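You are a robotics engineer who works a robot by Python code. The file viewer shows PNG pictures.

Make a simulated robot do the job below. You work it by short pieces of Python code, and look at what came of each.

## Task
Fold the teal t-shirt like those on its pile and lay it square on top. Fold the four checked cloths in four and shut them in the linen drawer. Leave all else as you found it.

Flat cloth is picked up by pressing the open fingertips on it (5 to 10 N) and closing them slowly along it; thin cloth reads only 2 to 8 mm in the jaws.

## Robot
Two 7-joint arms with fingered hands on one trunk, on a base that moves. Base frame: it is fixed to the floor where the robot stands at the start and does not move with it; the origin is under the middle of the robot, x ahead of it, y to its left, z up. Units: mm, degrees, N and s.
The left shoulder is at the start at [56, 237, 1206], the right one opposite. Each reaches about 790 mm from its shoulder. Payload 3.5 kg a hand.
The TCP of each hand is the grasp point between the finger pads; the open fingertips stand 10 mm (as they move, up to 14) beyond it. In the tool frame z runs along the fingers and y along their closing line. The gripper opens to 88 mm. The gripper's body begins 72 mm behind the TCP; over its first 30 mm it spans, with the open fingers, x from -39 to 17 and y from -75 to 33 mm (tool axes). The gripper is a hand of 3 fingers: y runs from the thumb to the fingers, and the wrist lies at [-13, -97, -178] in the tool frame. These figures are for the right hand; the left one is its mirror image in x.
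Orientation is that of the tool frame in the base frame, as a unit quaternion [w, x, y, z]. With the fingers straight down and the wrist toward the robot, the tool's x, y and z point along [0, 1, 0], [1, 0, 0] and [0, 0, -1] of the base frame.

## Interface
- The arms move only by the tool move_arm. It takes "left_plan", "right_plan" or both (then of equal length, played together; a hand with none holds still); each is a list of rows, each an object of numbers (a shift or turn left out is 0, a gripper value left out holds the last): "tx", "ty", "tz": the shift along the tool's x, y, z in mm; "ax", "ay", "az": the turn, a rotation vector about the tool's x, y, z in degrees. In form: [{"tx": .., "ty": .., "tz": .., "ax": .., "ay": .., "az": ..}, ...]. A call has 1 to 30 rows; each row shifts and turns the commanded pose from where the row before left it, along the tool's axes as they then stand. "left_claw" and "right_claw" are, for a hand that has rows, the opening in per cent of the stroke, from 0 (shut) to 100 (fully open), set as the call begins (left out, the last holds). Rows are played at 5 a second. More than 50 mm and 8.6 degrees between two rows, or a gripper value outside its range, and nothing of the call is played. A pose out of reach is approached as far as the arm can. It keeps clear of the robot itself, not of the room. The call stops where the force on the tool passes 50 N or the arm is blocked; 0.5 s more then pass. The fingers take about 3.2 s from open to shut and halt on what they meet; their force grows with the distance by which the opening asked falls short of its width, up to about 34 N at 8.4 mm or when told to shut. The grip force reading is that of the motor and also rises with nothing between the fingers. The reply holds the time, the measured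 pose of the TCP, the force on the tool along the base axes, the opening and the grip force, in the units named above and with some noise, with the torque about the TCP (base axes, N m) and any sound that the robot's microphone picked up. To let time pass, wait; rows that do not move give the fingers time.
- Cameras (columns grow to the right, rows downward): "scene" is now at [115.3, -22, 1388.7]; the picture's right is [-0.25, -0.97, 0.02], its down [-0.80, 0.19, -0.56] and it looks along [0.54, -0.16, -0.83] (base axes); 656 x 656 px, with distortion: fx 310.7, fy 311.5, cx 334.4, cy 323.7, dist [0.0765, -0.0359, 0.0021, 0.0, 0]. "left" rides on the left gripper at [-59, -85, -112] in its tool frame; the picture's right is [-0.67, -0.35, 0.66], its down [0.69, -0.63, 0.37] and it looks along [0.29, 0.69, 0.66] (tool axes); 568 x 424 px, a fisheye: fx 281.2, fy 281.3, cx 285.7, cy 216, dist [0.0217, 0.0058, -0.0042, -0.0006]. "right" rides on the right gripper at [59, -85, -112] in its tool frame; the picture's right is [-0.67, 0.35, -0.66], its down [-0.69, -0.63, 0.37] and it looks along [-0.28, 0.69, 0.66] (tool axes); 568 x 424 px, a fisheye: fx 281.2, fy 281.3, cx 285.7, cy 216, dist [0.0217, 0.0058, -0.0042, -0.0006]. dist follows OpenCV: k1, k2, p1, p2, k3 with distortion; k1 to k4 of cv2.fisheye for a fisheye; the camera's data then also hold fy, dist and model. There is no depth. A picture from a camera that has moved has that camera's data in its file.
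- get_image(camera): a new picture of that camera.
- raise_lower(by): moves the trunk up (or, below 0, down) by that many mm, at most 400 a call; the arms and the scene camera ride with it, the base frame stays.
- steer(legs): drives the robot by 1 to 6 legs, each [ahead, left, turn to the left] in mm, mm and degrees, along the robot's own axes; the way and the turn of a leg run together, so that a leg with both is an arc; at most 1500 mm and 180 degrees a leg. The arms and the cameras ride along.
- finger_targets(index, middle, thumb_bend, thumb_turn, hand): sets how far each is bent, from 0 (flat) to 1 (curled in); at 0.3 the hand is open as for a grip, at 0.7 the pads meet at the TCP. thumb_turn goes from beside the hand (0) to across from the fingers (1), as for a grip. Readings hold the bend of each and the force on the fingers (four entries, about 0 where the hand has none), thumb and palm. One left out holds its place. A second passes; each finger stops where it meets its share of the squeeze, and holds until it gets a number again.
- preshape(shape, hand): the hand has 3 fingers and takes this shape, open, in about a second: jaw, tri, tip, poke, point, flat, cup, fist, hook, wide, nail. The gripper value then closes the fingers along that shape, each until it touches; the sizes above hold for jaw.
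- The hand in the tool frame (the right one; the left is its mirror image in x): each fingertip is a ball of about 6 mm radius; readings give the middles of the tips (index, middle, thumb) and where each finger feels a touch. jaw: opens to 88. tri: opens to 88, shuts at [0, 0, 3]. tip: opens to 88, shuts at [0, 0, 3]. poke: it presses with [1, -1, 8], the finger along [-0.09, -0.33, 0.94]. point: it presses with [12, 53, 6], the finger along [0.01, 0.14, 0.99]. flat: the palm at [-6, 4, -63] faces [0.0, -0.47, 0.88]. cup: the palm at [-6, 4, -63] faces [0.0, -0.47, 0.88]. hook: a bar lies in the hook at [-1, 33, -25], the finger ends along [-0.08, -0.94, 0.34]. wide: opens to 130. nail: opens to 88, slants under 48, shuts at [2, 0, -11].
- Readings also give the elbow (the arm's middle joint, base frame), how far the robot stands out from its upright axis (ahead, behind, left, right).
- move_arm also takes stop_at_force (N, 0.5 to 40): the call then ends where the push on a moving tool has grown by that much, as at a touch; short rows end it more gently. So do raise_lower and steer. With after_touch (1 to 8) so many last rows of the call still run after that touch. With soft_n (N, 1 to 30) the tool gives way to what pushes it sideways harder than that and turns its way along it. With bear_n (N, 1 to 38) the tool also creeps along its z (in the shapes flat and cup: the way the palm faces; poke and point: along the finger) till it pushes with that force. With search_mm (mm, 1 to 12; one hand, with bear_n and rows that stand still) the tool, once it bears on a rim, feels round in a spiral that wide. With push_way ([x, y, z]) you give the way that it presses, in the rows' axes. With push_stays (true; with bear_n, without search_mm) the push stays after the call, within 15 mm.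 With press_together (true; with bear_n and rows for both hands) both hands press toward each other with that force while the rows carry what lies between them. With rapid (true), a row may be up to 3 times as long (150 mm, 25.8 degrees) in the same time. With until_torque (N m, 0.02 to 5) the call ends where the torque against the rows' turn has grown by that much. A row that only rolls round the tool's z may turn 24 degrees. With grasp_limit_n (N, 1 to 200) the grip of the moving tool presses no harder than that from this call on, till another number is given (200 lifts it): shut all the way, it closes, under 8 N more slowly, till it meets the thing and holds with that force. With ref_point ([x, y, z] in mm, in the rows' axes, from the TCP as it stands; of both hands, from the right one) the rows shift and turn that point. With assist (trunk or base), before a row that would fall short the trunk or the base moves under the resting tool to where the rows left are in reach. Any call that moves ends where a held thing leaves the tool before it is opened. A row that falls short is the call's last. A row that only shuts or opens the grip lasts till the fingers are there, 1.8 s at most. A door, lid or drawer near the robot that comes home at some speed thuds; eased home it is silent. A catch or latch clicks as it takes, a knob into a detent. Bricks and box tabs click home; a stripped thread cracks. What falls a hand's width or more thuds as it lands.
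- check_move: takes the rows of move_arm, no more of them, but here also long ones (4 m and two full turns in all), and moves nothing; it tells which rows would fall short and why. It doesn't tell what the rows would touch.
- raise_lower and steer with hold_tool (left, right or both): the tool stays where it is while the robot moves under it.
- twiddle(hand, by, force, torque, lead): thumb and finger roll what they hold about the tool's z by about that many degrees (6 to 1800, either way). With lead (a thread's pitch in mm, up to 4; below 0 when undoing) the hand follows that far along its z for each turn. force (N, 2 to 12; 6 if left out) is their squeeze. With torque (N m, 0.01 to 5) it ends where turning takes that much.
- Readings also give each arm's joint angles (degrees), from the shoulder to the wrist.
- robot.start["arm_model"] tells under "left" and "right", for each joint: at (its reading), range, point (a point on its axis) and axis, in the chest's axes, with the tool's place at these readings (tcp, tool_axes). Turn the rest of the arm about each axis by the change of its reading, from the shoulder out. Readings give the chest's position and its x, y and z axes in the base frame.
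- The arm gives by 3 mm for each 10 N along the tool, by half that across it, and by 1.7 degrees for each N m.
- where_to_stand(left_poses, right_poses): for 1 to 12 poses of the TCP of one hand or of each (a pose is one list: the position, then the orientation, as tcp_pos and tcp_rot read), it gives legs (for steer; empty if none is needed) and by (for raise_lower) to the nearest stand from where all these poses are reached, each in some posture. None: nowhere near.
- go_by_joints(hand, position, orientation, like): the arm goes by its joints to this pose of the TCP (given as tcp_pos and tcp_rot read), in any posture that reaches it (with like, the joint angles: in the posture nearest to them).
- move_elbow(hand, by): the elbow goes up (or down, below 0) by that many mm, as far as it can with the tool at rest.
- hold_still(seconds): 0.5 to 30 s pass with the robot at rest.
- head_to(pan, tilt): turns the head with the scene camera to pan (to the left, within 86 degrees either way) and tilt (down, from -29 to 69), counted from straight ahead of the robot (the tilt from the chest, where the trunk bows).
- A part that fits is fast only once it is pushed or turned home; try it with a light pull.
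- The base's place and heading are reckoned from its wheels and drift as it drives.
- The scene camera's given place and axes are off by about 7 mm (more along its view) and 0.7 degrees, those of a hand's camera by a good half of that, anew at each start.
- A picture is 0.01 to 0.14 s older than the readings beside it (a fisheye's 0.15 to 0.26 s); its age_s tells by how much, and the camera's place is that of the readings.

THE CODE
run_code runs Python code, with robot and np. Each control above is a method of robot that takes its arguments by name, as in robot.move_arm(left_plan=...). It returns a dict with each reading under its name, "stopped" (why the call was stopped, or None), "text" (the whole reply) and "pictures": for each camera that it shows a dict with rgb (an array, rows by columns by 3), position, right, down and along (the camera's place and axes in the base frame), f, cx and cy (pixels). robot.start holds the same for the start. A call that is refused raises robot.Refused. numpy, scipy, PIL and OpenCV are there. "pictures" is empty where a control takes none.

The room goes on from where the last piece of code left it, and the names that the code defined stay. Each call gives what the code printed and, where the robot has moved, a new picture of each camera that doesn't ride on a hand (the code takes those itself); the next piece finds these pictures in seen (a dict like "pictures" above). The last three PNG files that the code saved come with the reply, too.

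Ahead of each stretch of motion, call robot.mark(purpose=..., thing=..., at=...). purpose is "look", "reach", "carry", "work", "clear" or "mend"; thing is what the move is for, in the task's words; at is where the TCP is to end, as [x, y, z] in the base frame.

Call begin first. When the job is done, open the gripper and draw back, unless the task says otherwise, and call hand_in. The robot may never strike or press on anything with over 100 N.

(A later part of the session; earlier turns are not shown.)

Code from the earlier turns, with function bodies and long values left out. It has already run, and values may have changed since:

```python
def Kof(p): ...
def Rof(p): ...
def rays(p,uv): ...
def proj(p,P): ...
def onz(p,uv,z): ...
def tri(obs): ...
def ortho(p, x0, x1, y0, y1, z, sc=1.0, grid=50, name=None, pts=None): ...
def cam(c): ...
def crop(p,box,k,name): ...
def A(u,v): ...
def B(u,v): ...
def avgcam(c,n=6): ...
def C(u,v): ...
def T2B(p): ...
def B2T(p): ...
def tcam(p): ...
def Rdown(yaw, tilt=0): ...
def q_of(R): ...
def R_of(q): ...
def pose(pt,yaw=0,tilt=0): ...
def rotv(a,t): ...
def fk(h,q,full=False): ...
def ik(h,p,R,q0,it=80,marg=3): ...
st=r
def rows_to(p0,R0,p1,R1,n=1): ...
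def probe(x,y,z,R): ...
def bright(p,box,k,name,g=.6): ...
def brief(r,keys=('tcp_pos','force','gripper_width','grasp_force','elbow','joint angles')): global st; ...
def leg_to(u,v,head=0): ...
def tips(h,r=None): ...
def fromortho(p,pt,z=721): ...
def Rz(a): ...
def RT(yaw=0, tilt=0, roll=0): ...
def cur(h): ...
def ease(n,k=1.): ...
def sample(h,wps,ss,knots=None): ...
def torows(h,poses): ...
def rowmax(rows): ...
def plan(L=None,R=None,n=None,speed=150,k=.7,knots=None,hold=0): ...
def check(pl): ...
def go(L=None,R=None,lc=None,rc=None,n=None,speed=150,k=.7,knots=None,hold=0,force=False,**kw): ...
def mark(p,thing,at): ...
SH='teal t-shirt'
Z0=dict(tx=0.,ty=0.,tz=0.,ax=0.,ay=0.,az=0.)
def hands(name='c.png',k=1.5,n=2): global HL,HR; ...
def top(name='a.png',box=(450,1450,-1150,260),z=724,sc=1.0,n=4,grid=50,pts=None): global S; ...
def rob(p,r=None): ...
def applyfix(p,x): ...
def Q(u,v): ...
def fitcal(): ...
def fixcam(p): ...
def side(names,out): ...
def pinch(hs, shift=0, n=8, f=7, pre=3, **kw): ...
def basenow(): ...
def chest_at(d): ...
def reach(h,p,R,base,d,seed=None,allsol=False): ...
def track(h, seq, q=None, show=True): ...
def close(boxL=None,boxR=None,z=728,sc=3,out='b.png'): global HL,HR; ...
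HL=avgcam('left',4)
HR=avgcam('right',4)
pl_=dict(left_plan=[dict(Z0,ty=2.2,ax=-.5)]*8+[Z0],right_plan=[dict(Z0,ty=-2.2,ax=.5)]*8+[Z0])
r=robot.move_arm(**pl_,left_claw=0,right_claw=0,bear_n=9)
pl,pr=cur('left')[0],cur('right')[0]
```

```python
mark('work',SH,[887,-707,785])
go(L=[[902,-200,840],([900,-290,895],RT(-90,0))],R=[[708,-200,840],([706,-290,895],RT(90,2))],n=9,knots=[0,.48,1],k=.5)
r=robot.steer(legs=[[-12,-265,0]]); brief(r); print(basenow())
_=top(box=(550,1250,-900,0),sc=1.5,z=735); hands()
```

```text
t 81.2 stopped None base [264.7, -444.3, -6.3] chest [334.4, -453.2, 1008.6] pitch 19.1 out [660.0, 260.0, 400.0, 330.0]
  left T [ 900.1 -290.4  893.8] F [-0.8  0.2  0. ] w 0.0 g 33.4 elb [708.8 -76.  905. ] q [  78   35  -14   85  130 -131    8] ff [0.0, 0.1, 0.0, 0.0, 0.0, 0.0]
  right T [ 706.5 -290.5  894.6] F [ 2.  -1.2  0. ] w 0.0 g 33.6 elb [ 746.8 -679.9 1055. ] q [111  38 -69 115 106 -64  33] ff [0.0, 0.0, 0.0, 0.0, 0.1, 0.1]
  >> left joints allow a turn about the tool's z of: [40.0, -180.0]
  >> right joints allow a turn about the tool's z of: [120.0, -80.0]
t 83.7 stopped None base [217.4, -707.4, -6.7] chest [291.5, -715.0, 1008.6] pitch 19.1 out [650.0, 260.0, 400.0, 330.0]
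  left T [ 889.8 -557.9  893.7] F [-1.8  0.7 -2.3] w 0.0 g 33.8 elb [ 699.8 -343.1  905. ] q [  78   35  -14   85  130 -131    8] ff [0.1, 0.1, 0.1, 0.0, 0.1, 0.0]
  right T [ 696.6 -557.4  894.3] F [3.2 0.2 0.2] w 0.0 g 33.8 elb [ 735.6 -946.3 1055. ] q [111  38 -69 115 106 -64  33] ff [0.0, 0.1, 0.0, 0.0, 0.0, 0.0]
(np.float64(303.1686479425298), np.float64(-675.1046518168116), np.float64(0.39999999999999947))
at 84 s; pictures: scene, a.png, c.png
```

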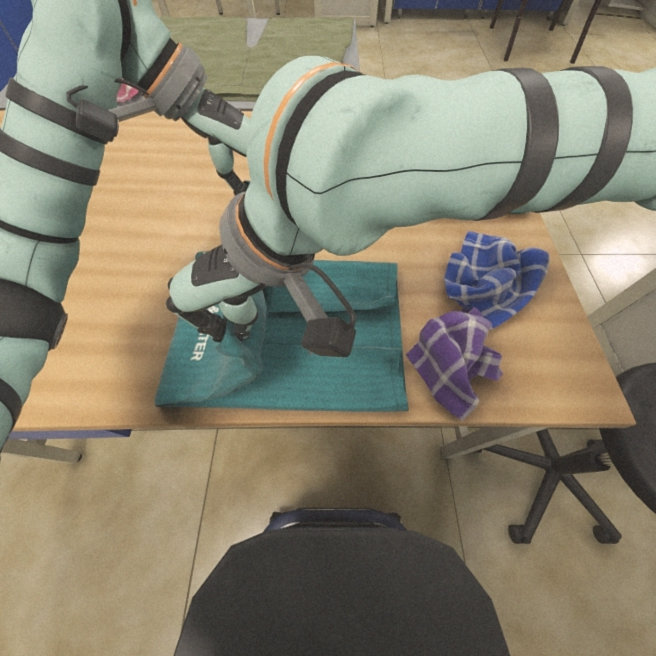

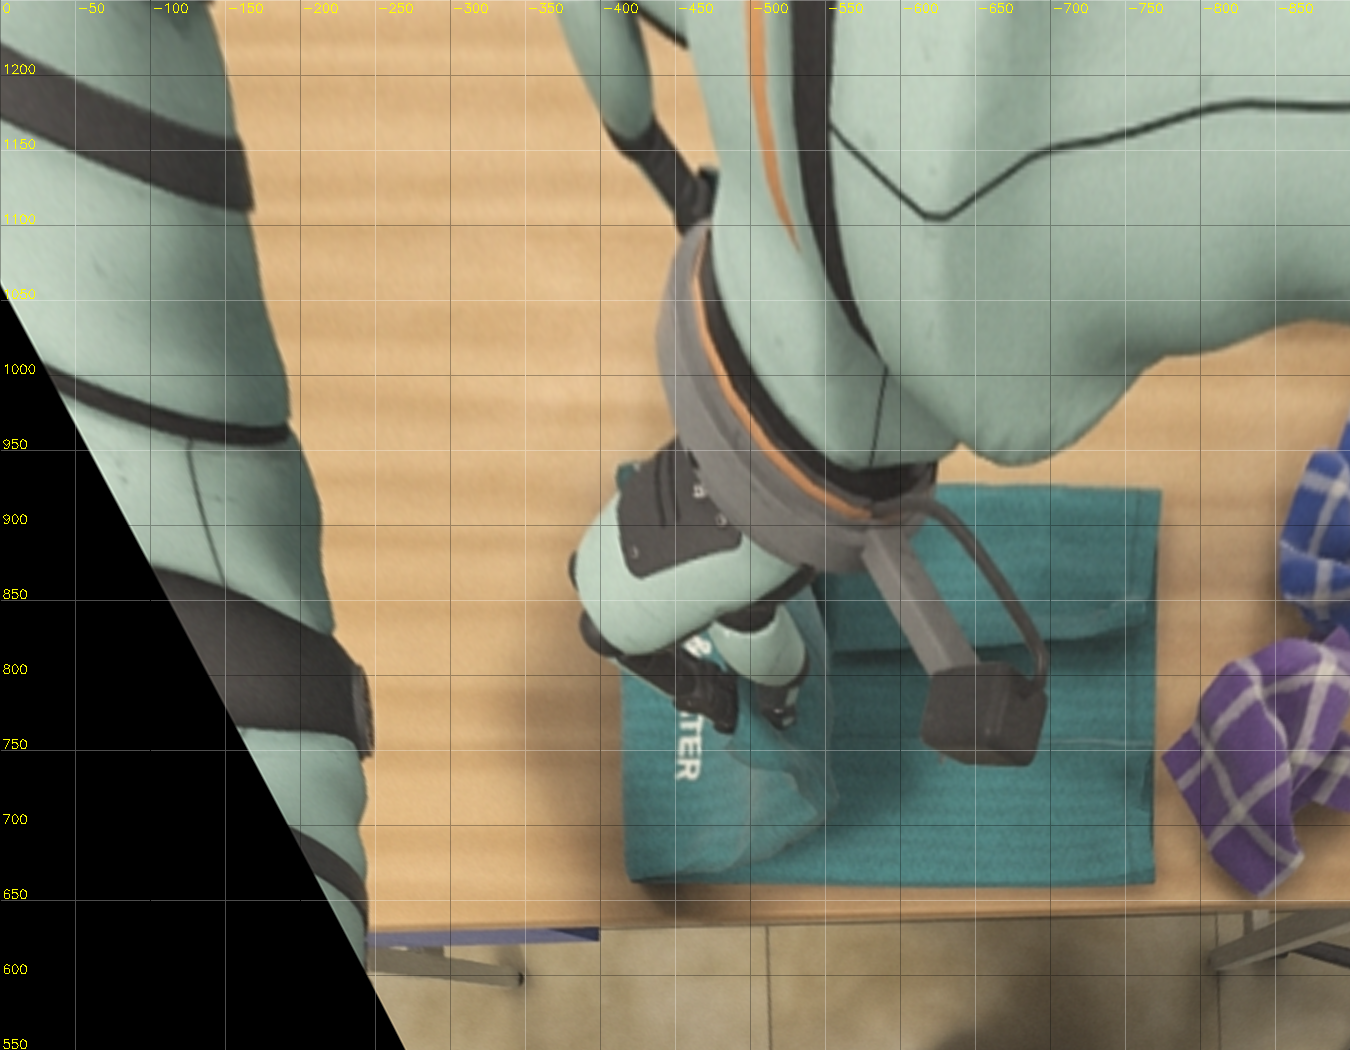

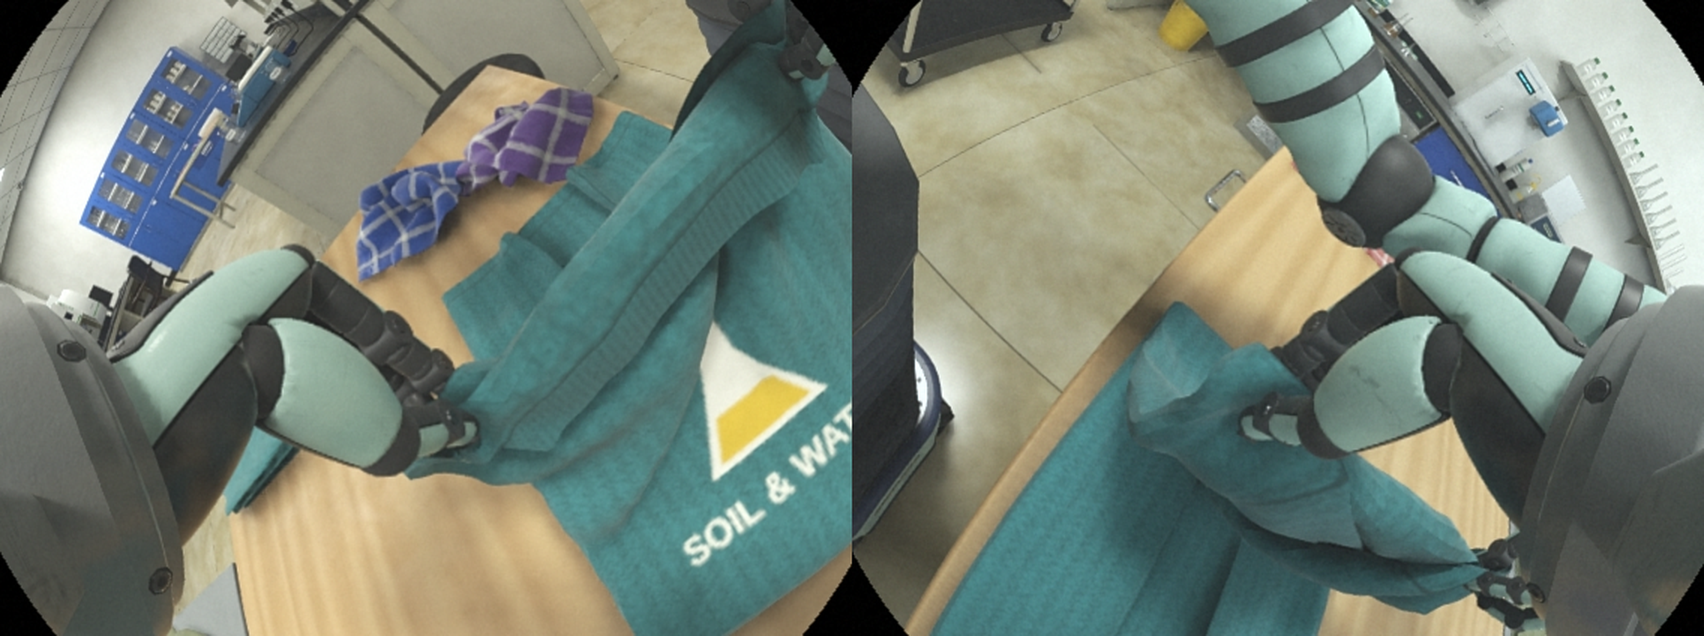

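```python
for uv in [(917/1.5-568,180/1.5),(890/1.5-568,125/1.5),(912/1.5-568,345/1.5)]:
    d=rays(HR,[uv])[0]; o=rob(HR['position']); dd=d@Rz(st['robot x, y, heading'][2]); print([ (o+dd*(x-o[0])/dd[0]).round() for x in (200,170)])
go(L=[[889,-650,840],([888,-705,783],RT(-90,-25))],R=[[695,-650,840],([694,-705,783],RT(90,28))],n=11,knots=[0,.55,1],k=.6)
_=top(box=(600,1100,-900,-350),sc=2,z=745); hands()
```

```text
[array([200., 128., 802.]), array([170., 151., 756.])]
[array([200., 108., 853.]), array([170., 127., 819.])]
[array([200., 119., 568.]), array([170., 140., 470.])]
t 87.0 stopped None base [217.4, -707.3, -6.7] chest [291.0, -716.9, 1008.7] pitch 19.0 out [650.0, 260.0, 300.0, 540.0]
  left T [ 888.1 -705.2  783.2] F [-0.2 -0.1 -0.1] w 0.0 g 33.8 elb [ 715.3 -484.3  909. ] q [  88   12  -37   64  102 -124    9] ff [0.1, 0.0, 0.0, 0.0, 0.0, 0.0]
  right T [ 695.1 -706.7  782.2] F [3.1 0.9 2.8] w 0.0 g 33.9 elb [  606.2 -1144.9   919. ] q [ 60  68 -57 132 107 -30 -26] ff [0.0, 0.0, 0.1, 0.0, 0.0, 0.0]
  >> left joints allow a turn about the tool's z of: [30.0, -100.0]
  >> right joints allow a turn about the tool's z of: [0.0, -230.0]
at 88 s; pictures: scene, a.png, c.png
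```

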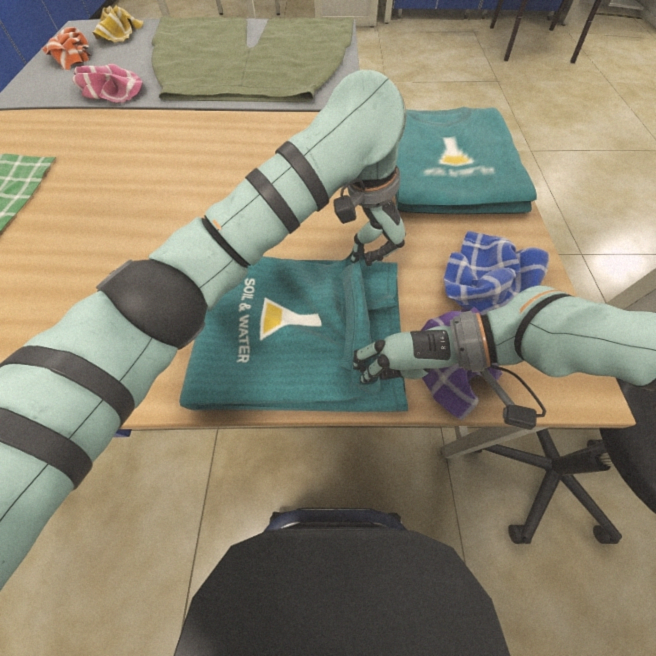

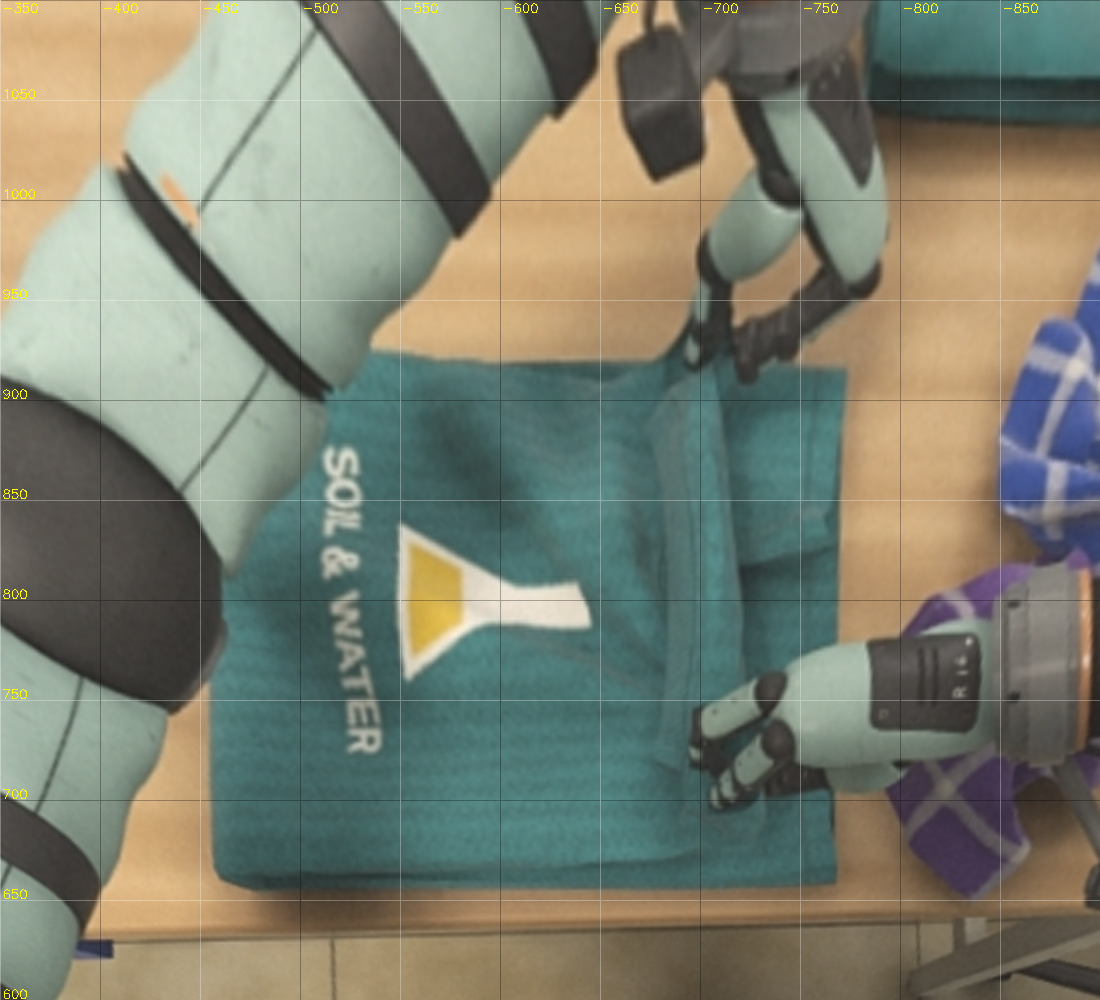

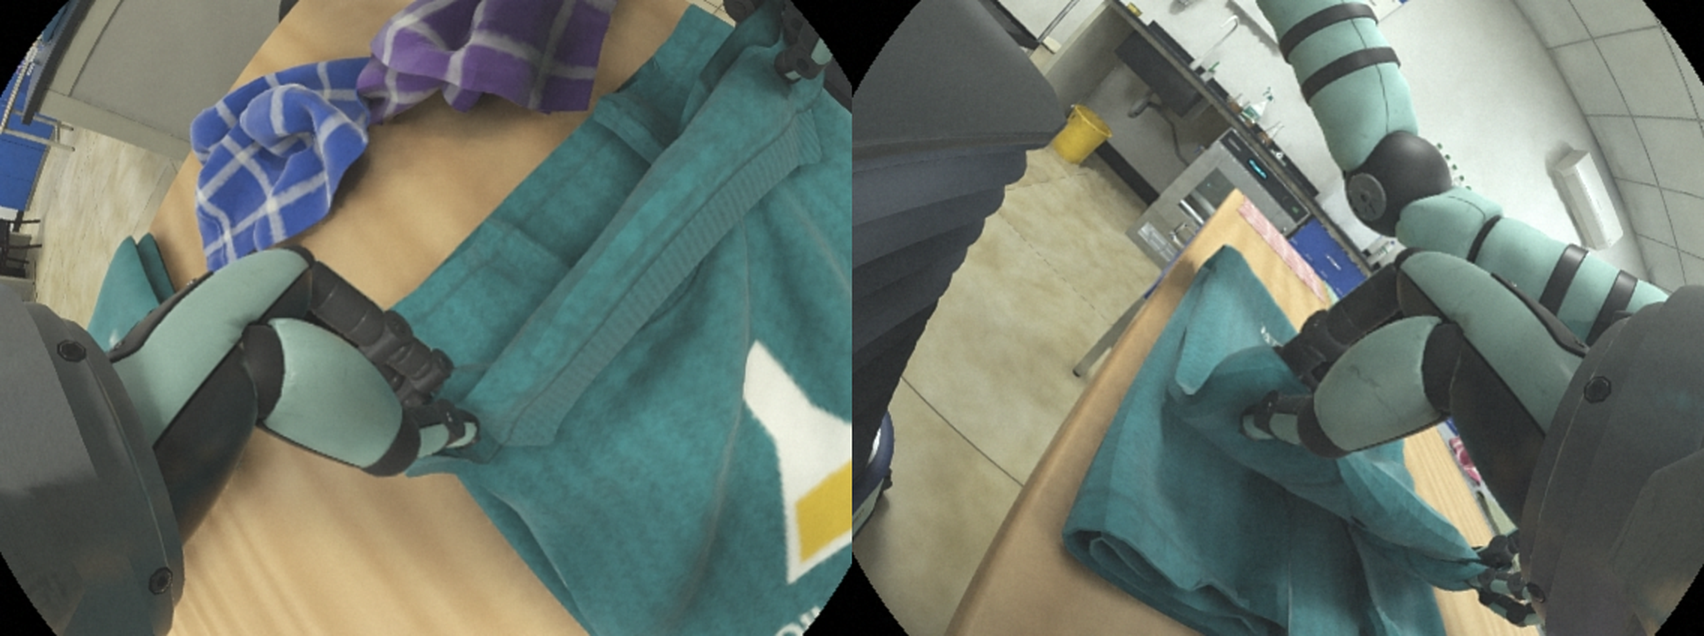

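```python
mark('work',SH,[889,-585,890])
go(L=[[889,-672,850],[889,-630,895],([889,-580,895],RT(-90,-10))],R=[[695,-672,850],[695,-630,895],([695,-580,895],RT(90,12))],n=9,knots=[0,.36,.7,1],k=.5)
_=top(box=(600,1100,-900,-350),sc=2,z=745); hands()
```

```text
t 90.5 stopped None base [217.4, -707.3, -6.7] chest [291.8, -715.7, 1007.9] pitch 19.1 out [650.0, 260.0, 390.0, 380.0]
  left T [ 888.4 -578.9  894.7] F [-1.1 -0.3 -1.1] w 0.0 g 33.8 elb [ 714.3 -354.4  935. ] q [  85   36  -25   84  129 -131   13] ff [0.0, 0.0, 0.0, 0.0, 0.1, 0.0]
  right T [ 693.6 -577.8  895.1] F [ 2.4  0.5 -0.5] w 0.0 g 34.3 elb [ 727.5 -994.7 1028. ] q [104  45 -66 123  98 -54  30] ff [0.0, 0.0, 0.0, 0.0, 0.0, 0.1]
  >> left joints allow a turn about the tool's z of: [40.0, -170.0]
  >> right joints allow a turn about the tool's z of: [120.0, -90.0]
at 91 s; pictures: scene, a.png, c.png
```

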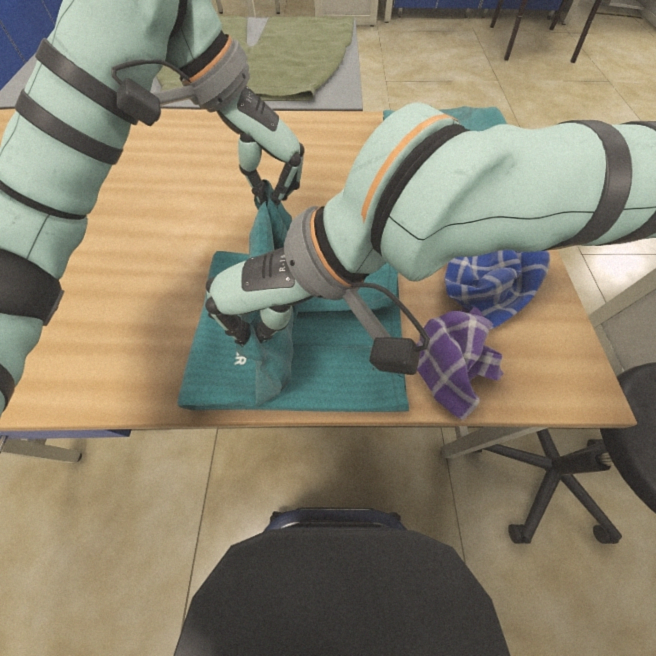

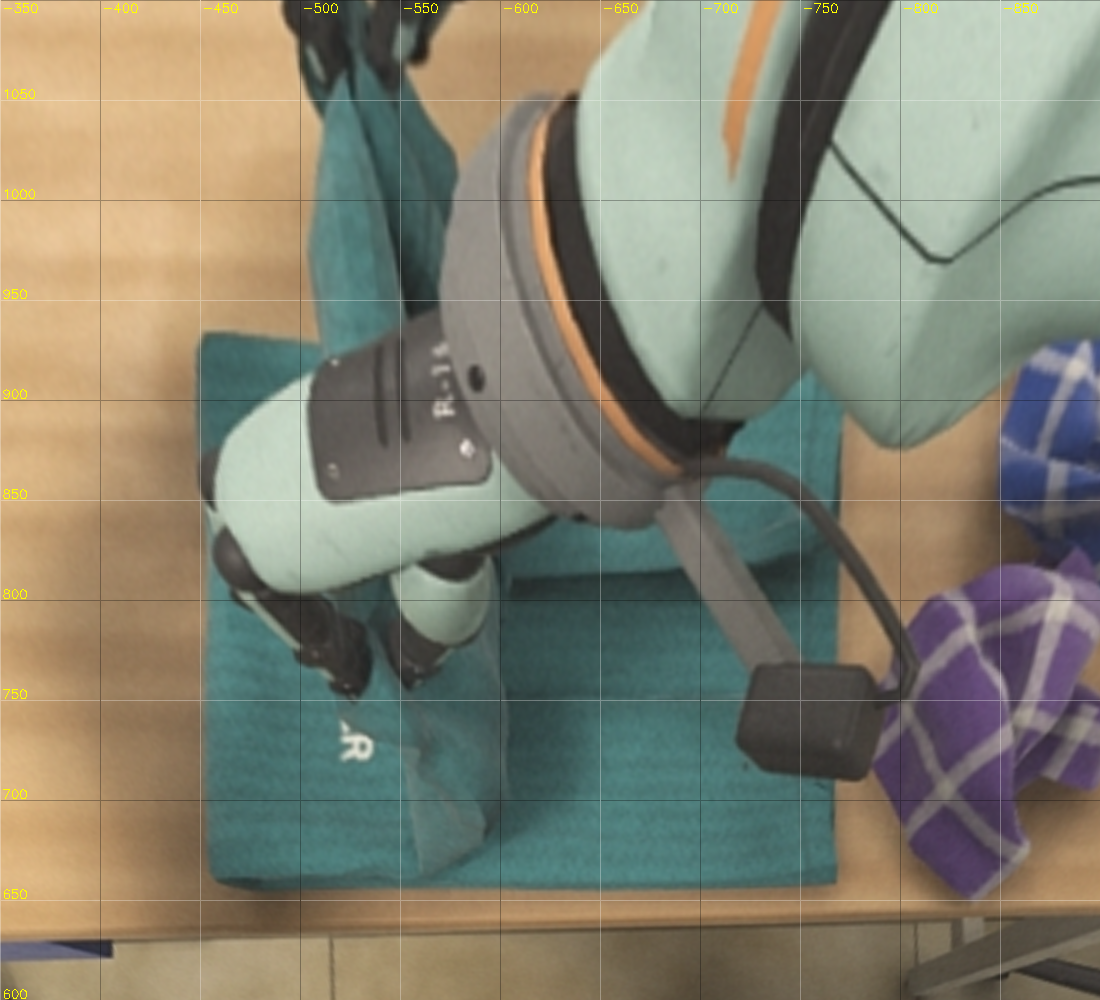

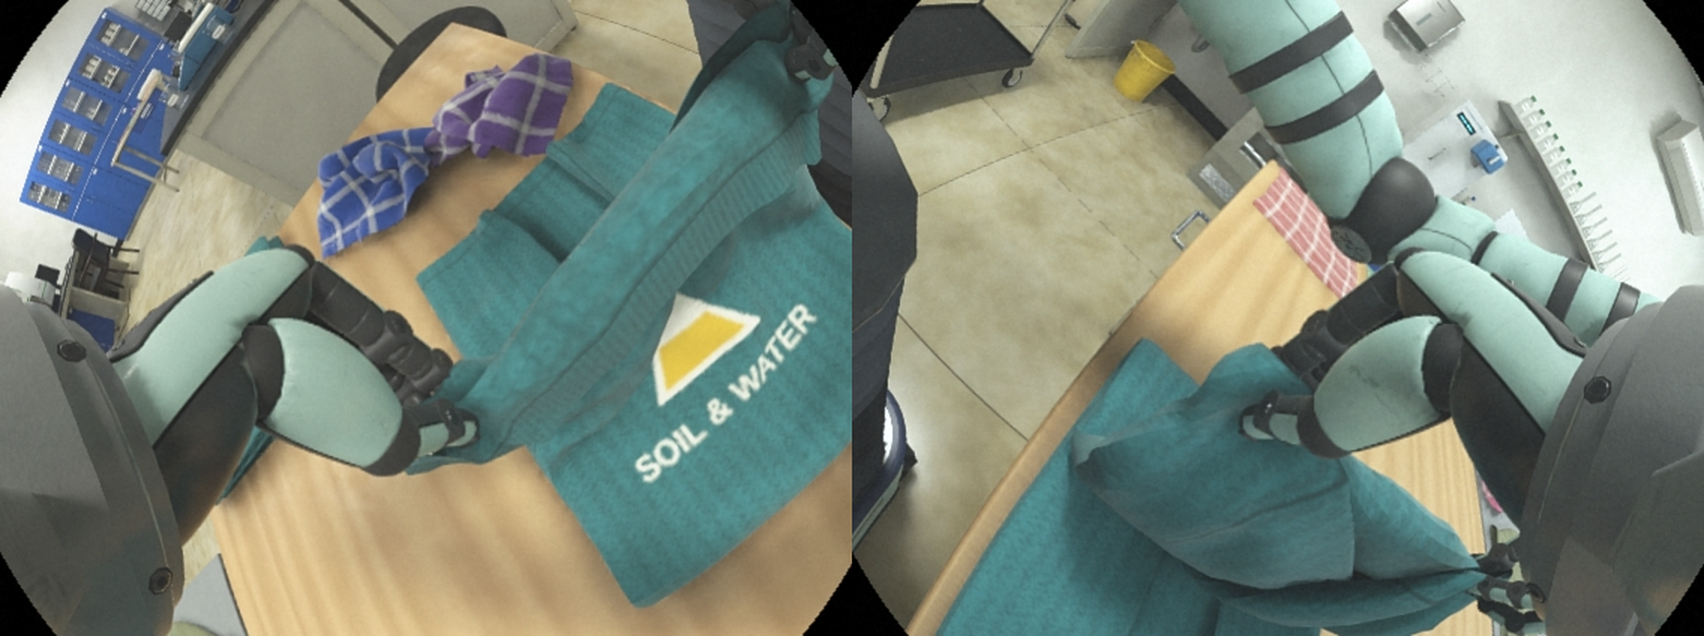

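```python
mark('work',SH,[889,-640,828])
go(L=[[890,-540,945],([891,-470,952],RT(-90,-3))],R=[[696,-540,945],([697,-470,952],RT(90,3))],n=6,knots=[0,.5,1],k=.6)
_=top('b.png',box=(600,1100,-900,-300),sc=1.5,z=745)
go(L=[[890,-555,897],([889,-640,828],RT(-90,-18))],R=[[696,-555,897],([695,-640,828],RT(90,20))],n=9,knots=[0,.5,1],k=.6)
_=top(box=(600,1100,-900,-350),sc=2,z=745); hands()
```

```text
t 92.8 stopped None base [217.4, -707.3, -6.7] chest [291.2, -714.6, 1009.5] pitch 19.0 out [660.0, 260.0, 460.0, 300.0]
  left T [ 891.  -469.9  951.7] F [-1.2  0.4 -1.4] w 0.0 g 33.8 elb [ 689.5 -285.   969. ] q [  84   50  -18   80  147 -136    8] ff [0.0, 0.1, 0.0, 0.1, 0.0, 0.0]
  right T [ 696.6 -468.6  951.2] F [ 2.1 -1.5 -0.8] w 0.0 g 34.0 elb [ 727.  -860.7 1097. ] q [122  24 -69  96 114 -65  30] ff [0.0, 0.0, 0.0, 0.0, 0.0, 0.1]
  >> left joints allow a turn about the tool's z of: [20.0, -180.0]
  >> right joints allow a turn about the tool's z of: [80.0, -70.0]
t 96.5 stopped None base [217.4, -707.3, -6.7] chest [291.2, -716.2, 1008.8] pitch 19.0 out [650.0, 260.0, 330.0, 470.0]
  left T [ 889.7 -640.8  828.9] F [-1.5  0.  -0.8] w 0.0 g 34.2 elb [ 716.9 -415.6  906. ] q [  84   24  -30   78  113 -130   12] ff [0.0, 0.0, 0.0, 0.0, 0.1, 0.1]
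  right T [ 696.  -642.1  829.1] F [ 3.4 -0.2  0.5] w 0.0 g 34.4 elb [  682.7 -1079.9   963. ] q [ 84  58 -65 132  89 -41  13] ff [0.1, 0.0, 0.0, 0.0, 0.1, 0.0]
  >> left joints allow a turn about the tool's z of: [60.0, -150.0]
  >> right joints allow a turn about the tool's z of: [90.0, -260.0]
at 97 s; pictures: scene, b.png, a.png, c.png
```

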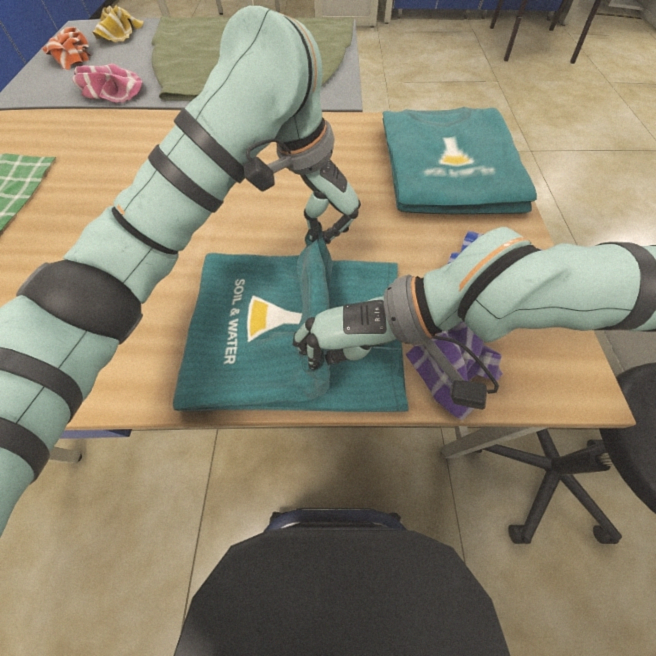

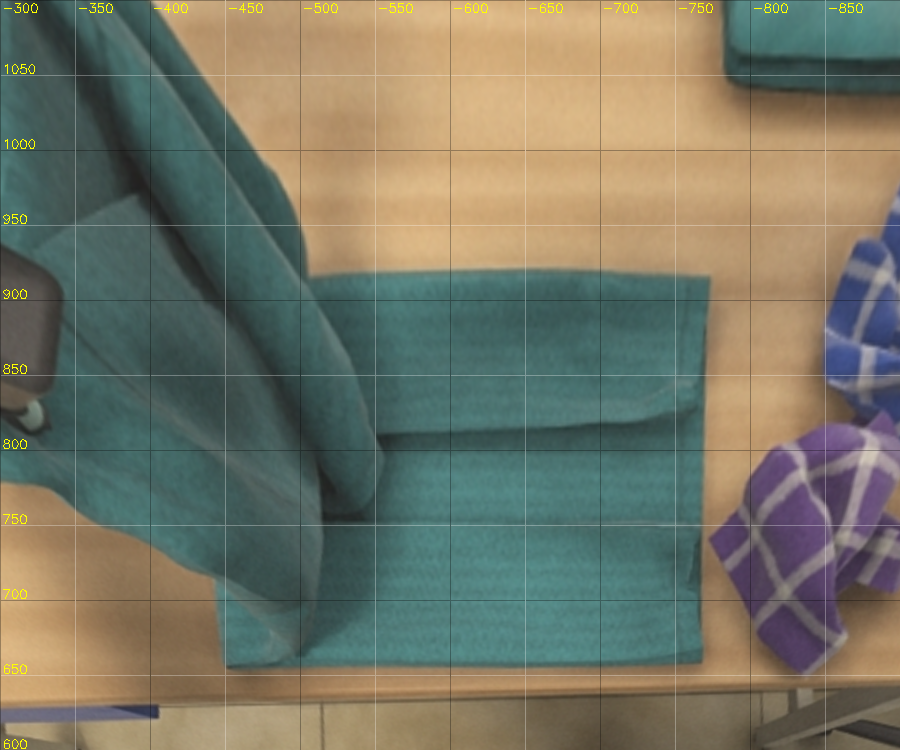

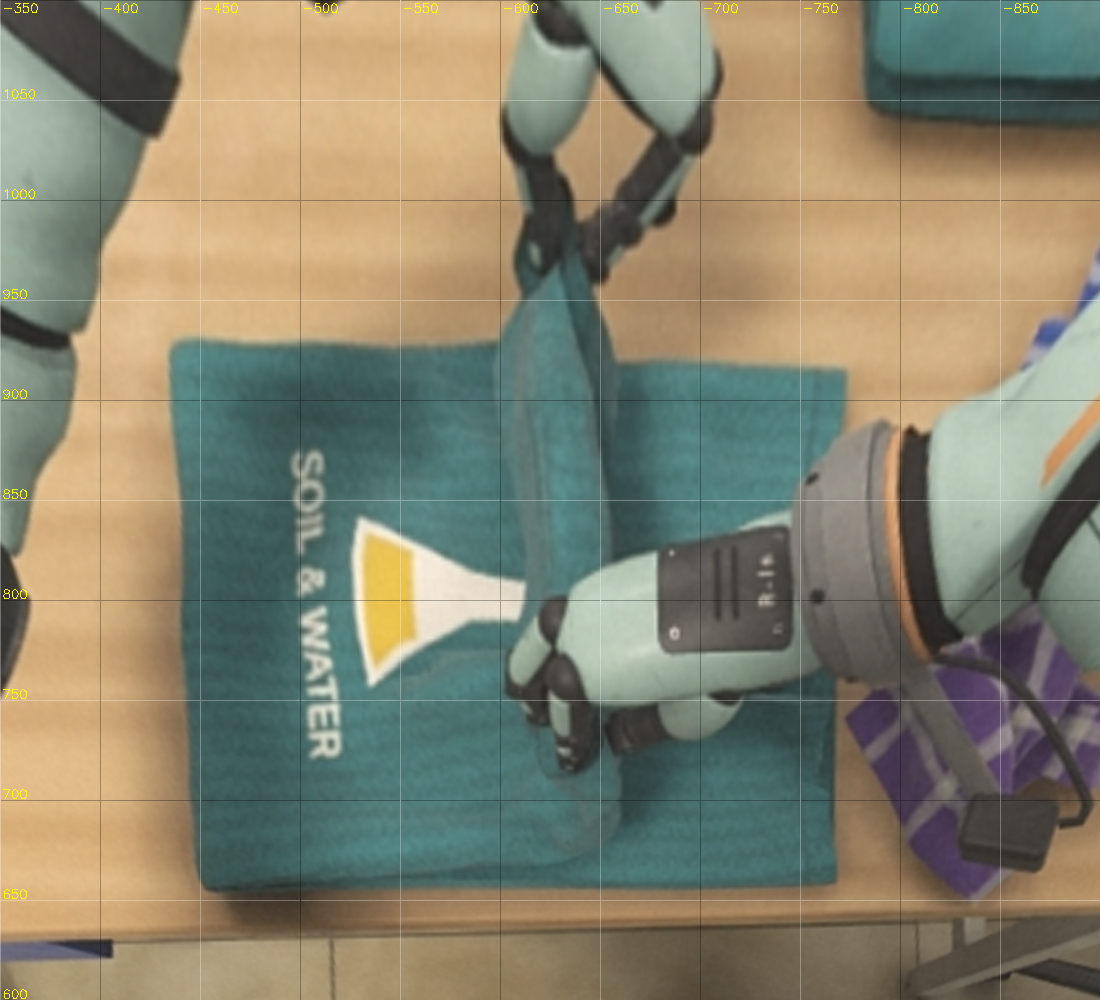

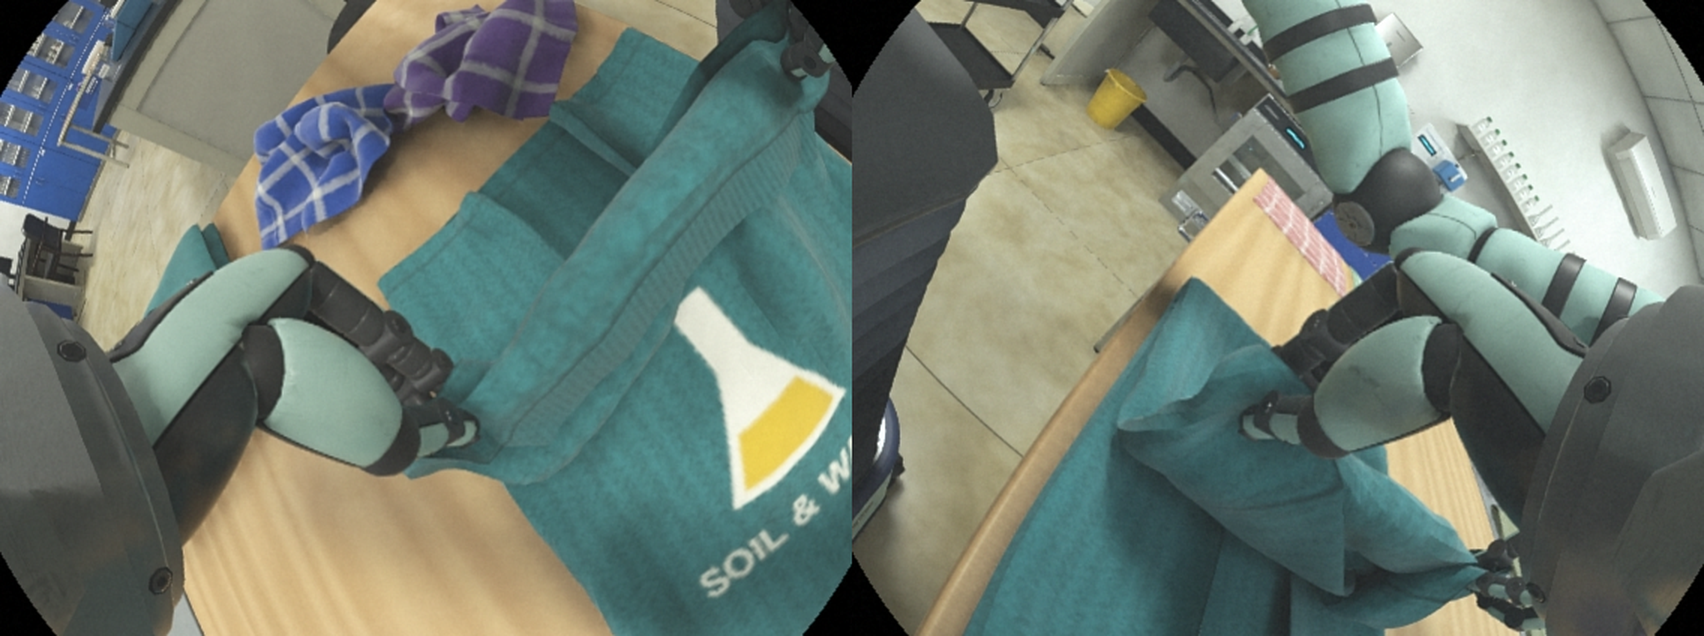

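```python
mark('work',SH,[886,-686,768])
go(L=[[887,-670,797],([886,-688,768],RT(-90,-25))],R=[[693,-670,797],([691,-688,768],RT(90,25))],n=5,knots=[0,.55,1],k=.5)
mark('clear',SH,[886,-668,766])
go(L=[([886,-668,766],RT(-90,0))],R=[([691,-668,766],RT(90,0))],lc=58,rc=58,n=9,k=0)
_=top(box=(600,1100,-900,-350),sc=2,z=745); hands()
```

```text
t 98.6 stopped None base [217.4, -707.3, -6.7] chest [291.0, -716.7, 1008.7] pitch 19.0 out [650.0, 260.0, 300.0, 520.0]
  left T [ 885.3 -688.8  767.3] F [-1.1 -0.  -0.7] w 0.0 g 34.3 elb [ 710.5 -469.8  893. ] q [  84   13  -36   68  100 -125    9] ff [0.0, 0.1, 0.0, 0.1, 0.0, 0.0]
  right T [ 690.9 -687.   767.8] F [ 1.2 -1.1  1.5] w 0.0 g 33.8 elb [  633.9 -1125.3   931. ] q [ 69  65 -67 131  93 -28 -13] ff [0.0, 0.0, 0.1, 0.0, 0.0, 0.1]
  >> left joints allow a turn about the tool's z of: [40.0, -110.0]
  >> right joints allow a turn about the tool's z of: [0.0, -250.0]
t 101.5 stopped None base [217.4, -707.3, -6.7] chest [291.1, -716.2, 1008.7] pitch 19.0 out [650.0, 260.0, 330.0, 440.0]
  left T [ 886.7 -666.8  766. ] F [-1.7 -0.9  1. ] w 52.3 g 0.0 elb [ 680.6 -416.1  836. ] q [  70   18  -21   80  102 -112   -7] ff [0.1, 0.0, 0.0, 0.1, 0.0, 0.0]
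  right T [ 690.9 -667.6  765.8] F [ 2.2 -1.8  0.8] w 50.6 g 0.1 elb [  701.3 -1051.4   972. ] q [ 90  53 -75 130  88 -57  24] ff [0.1, 0.0, 0.0, 0.0, 0.0, 0.0]
  >> left joints allow a turn about the tool's z of: [70.0, -110.0]
  >> right joints allow a turn about the tool's z of: [90.0, -260.0]
at 102 s; pictures: scene, a.png, c.png
```

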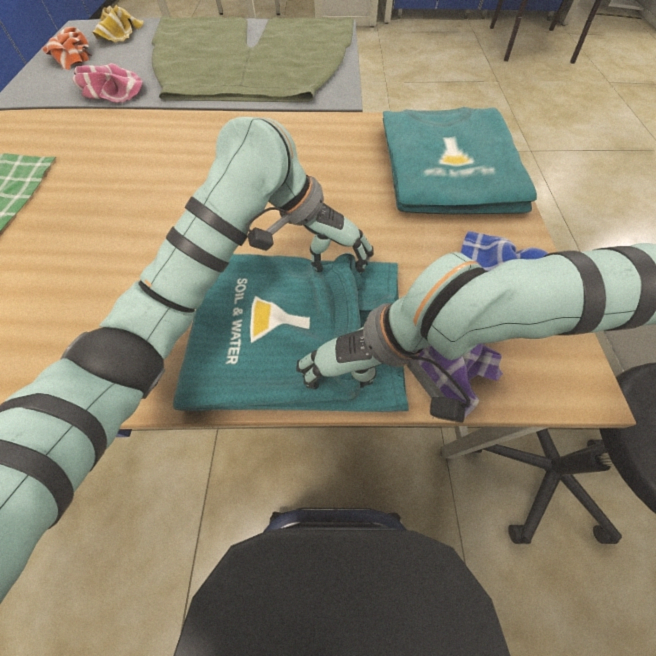

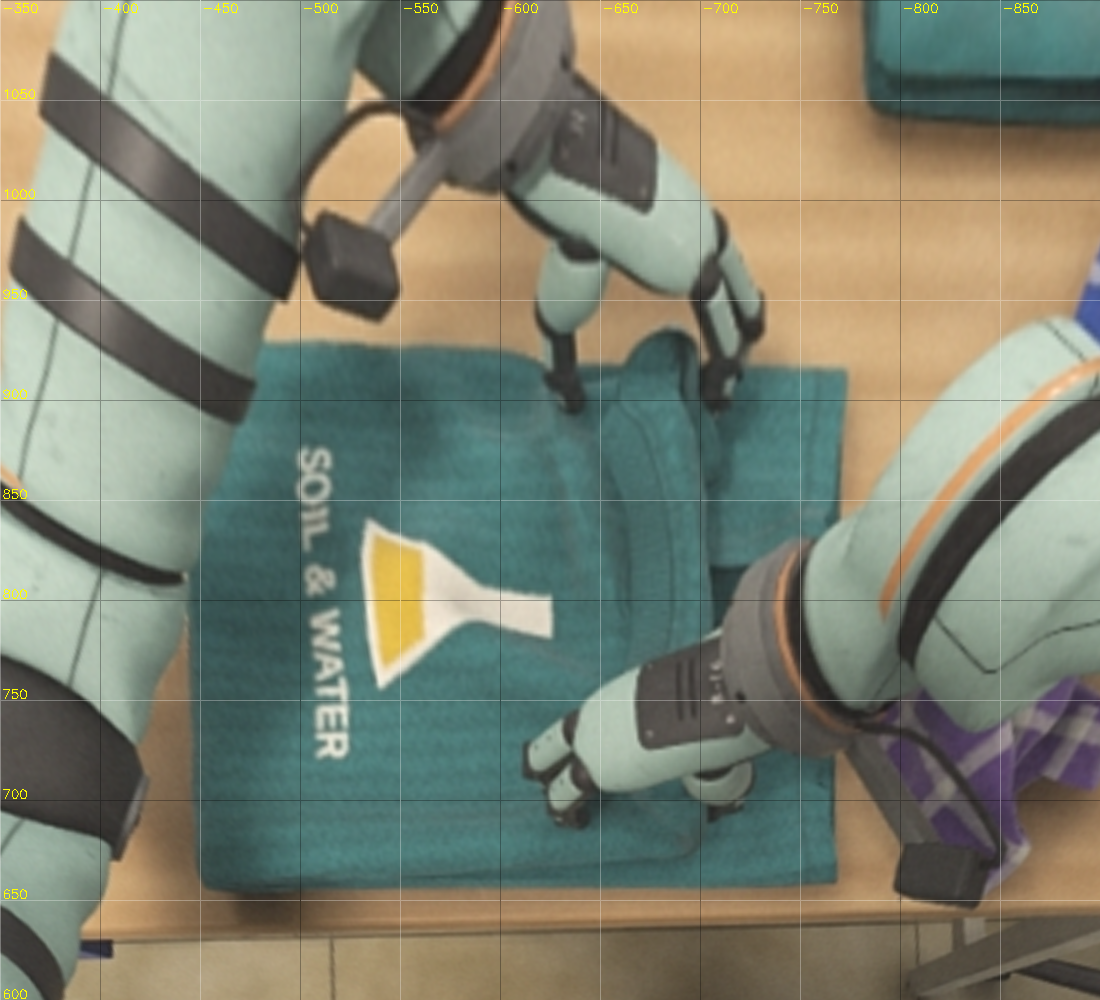

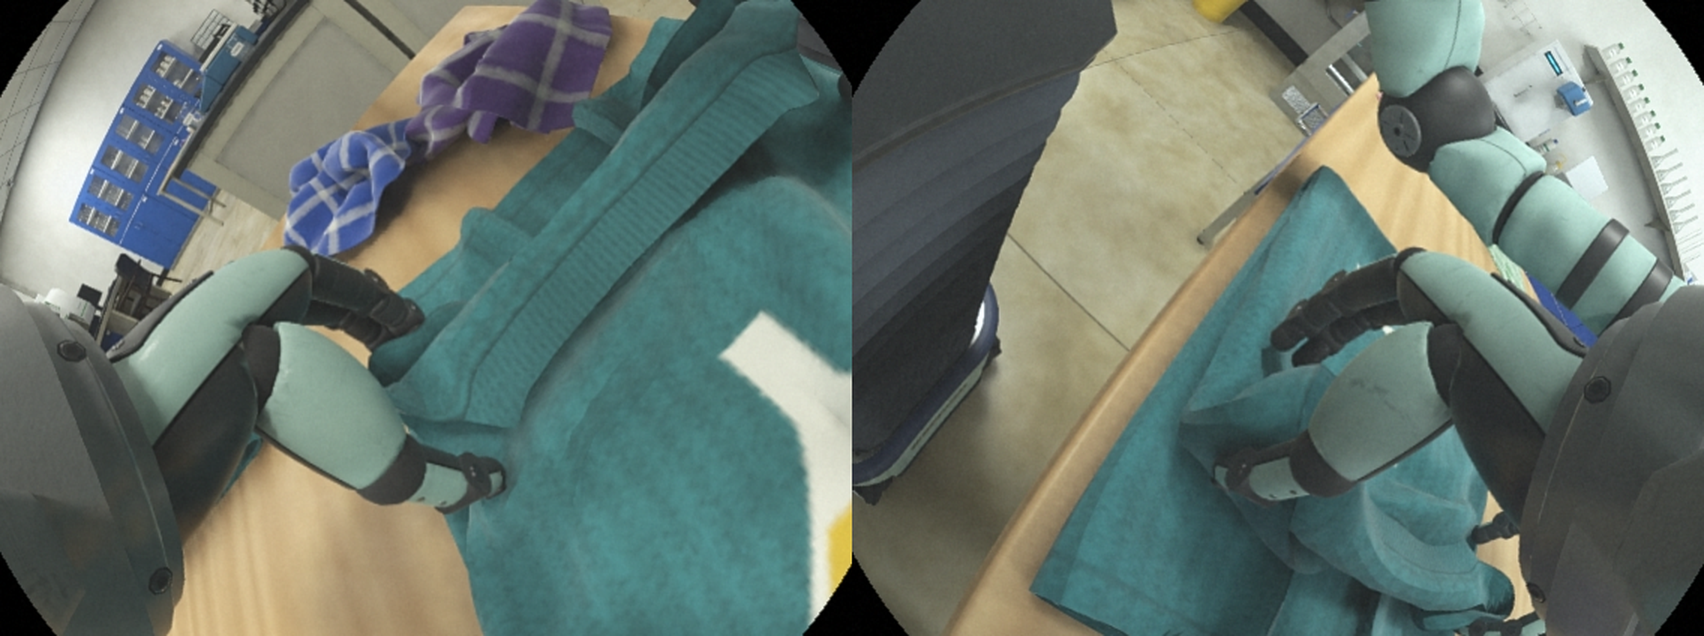

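```python
mark('work',SH,[872,-805,815])
go(L=[([880,-680,769],RT(-90,16)),([874,-730,768],RT(-90,22)),[872,-785,765],[872,-806,778],([872,-806,820],RT(-90,15))],
   R=[([698,-680,769],RT(90,-16)),([704,-730,768],RT(90,-22)),[704,-785,765],[704,-806,778],([704,-806,820],RT(90,-15))],n=15,knots=[0,.2,.45,.7,.84,1],k=.2)
_=top(box=(600,1100,-900,-350),sc=2,z=745); hands()
```

```text
t 105.0 stopped None base [217.4, -707.3, -6.7] chest [290.7, -716.8, 1008.6] pitch 19.0 out [640.0, 260.0, 300.0, 520.0]
  left T [ 871.7 -806.6  820.5] F [-0.6 -0.2 -0.1] w 52.3 g 0.0 elb [ 704.2 -459.5  877. ] q [ 81  14 -34  74 101 -82 -12] ff [0.1, 0.1, 0.0, 0.0, 0.0, 0.0]
  right T [ 703.4 -806.6  820.2] F [ 1.  -1.4 -0.5] w 50.4 g 0.1 elb [  640.3 -1127.5  1059. ] q [100  77 -76 135 118 -71   9] ff [0.1, 0.0, 0.0, 0.0, 0.1, 0.0]
  >> left joints allow a turn about the tool's z of: [50.0, -110.0]
  >> right joints allow a turn about the tool's z of: [30.0, -70.0]
at 105 s; pictures: scene, a.png, c.png
```

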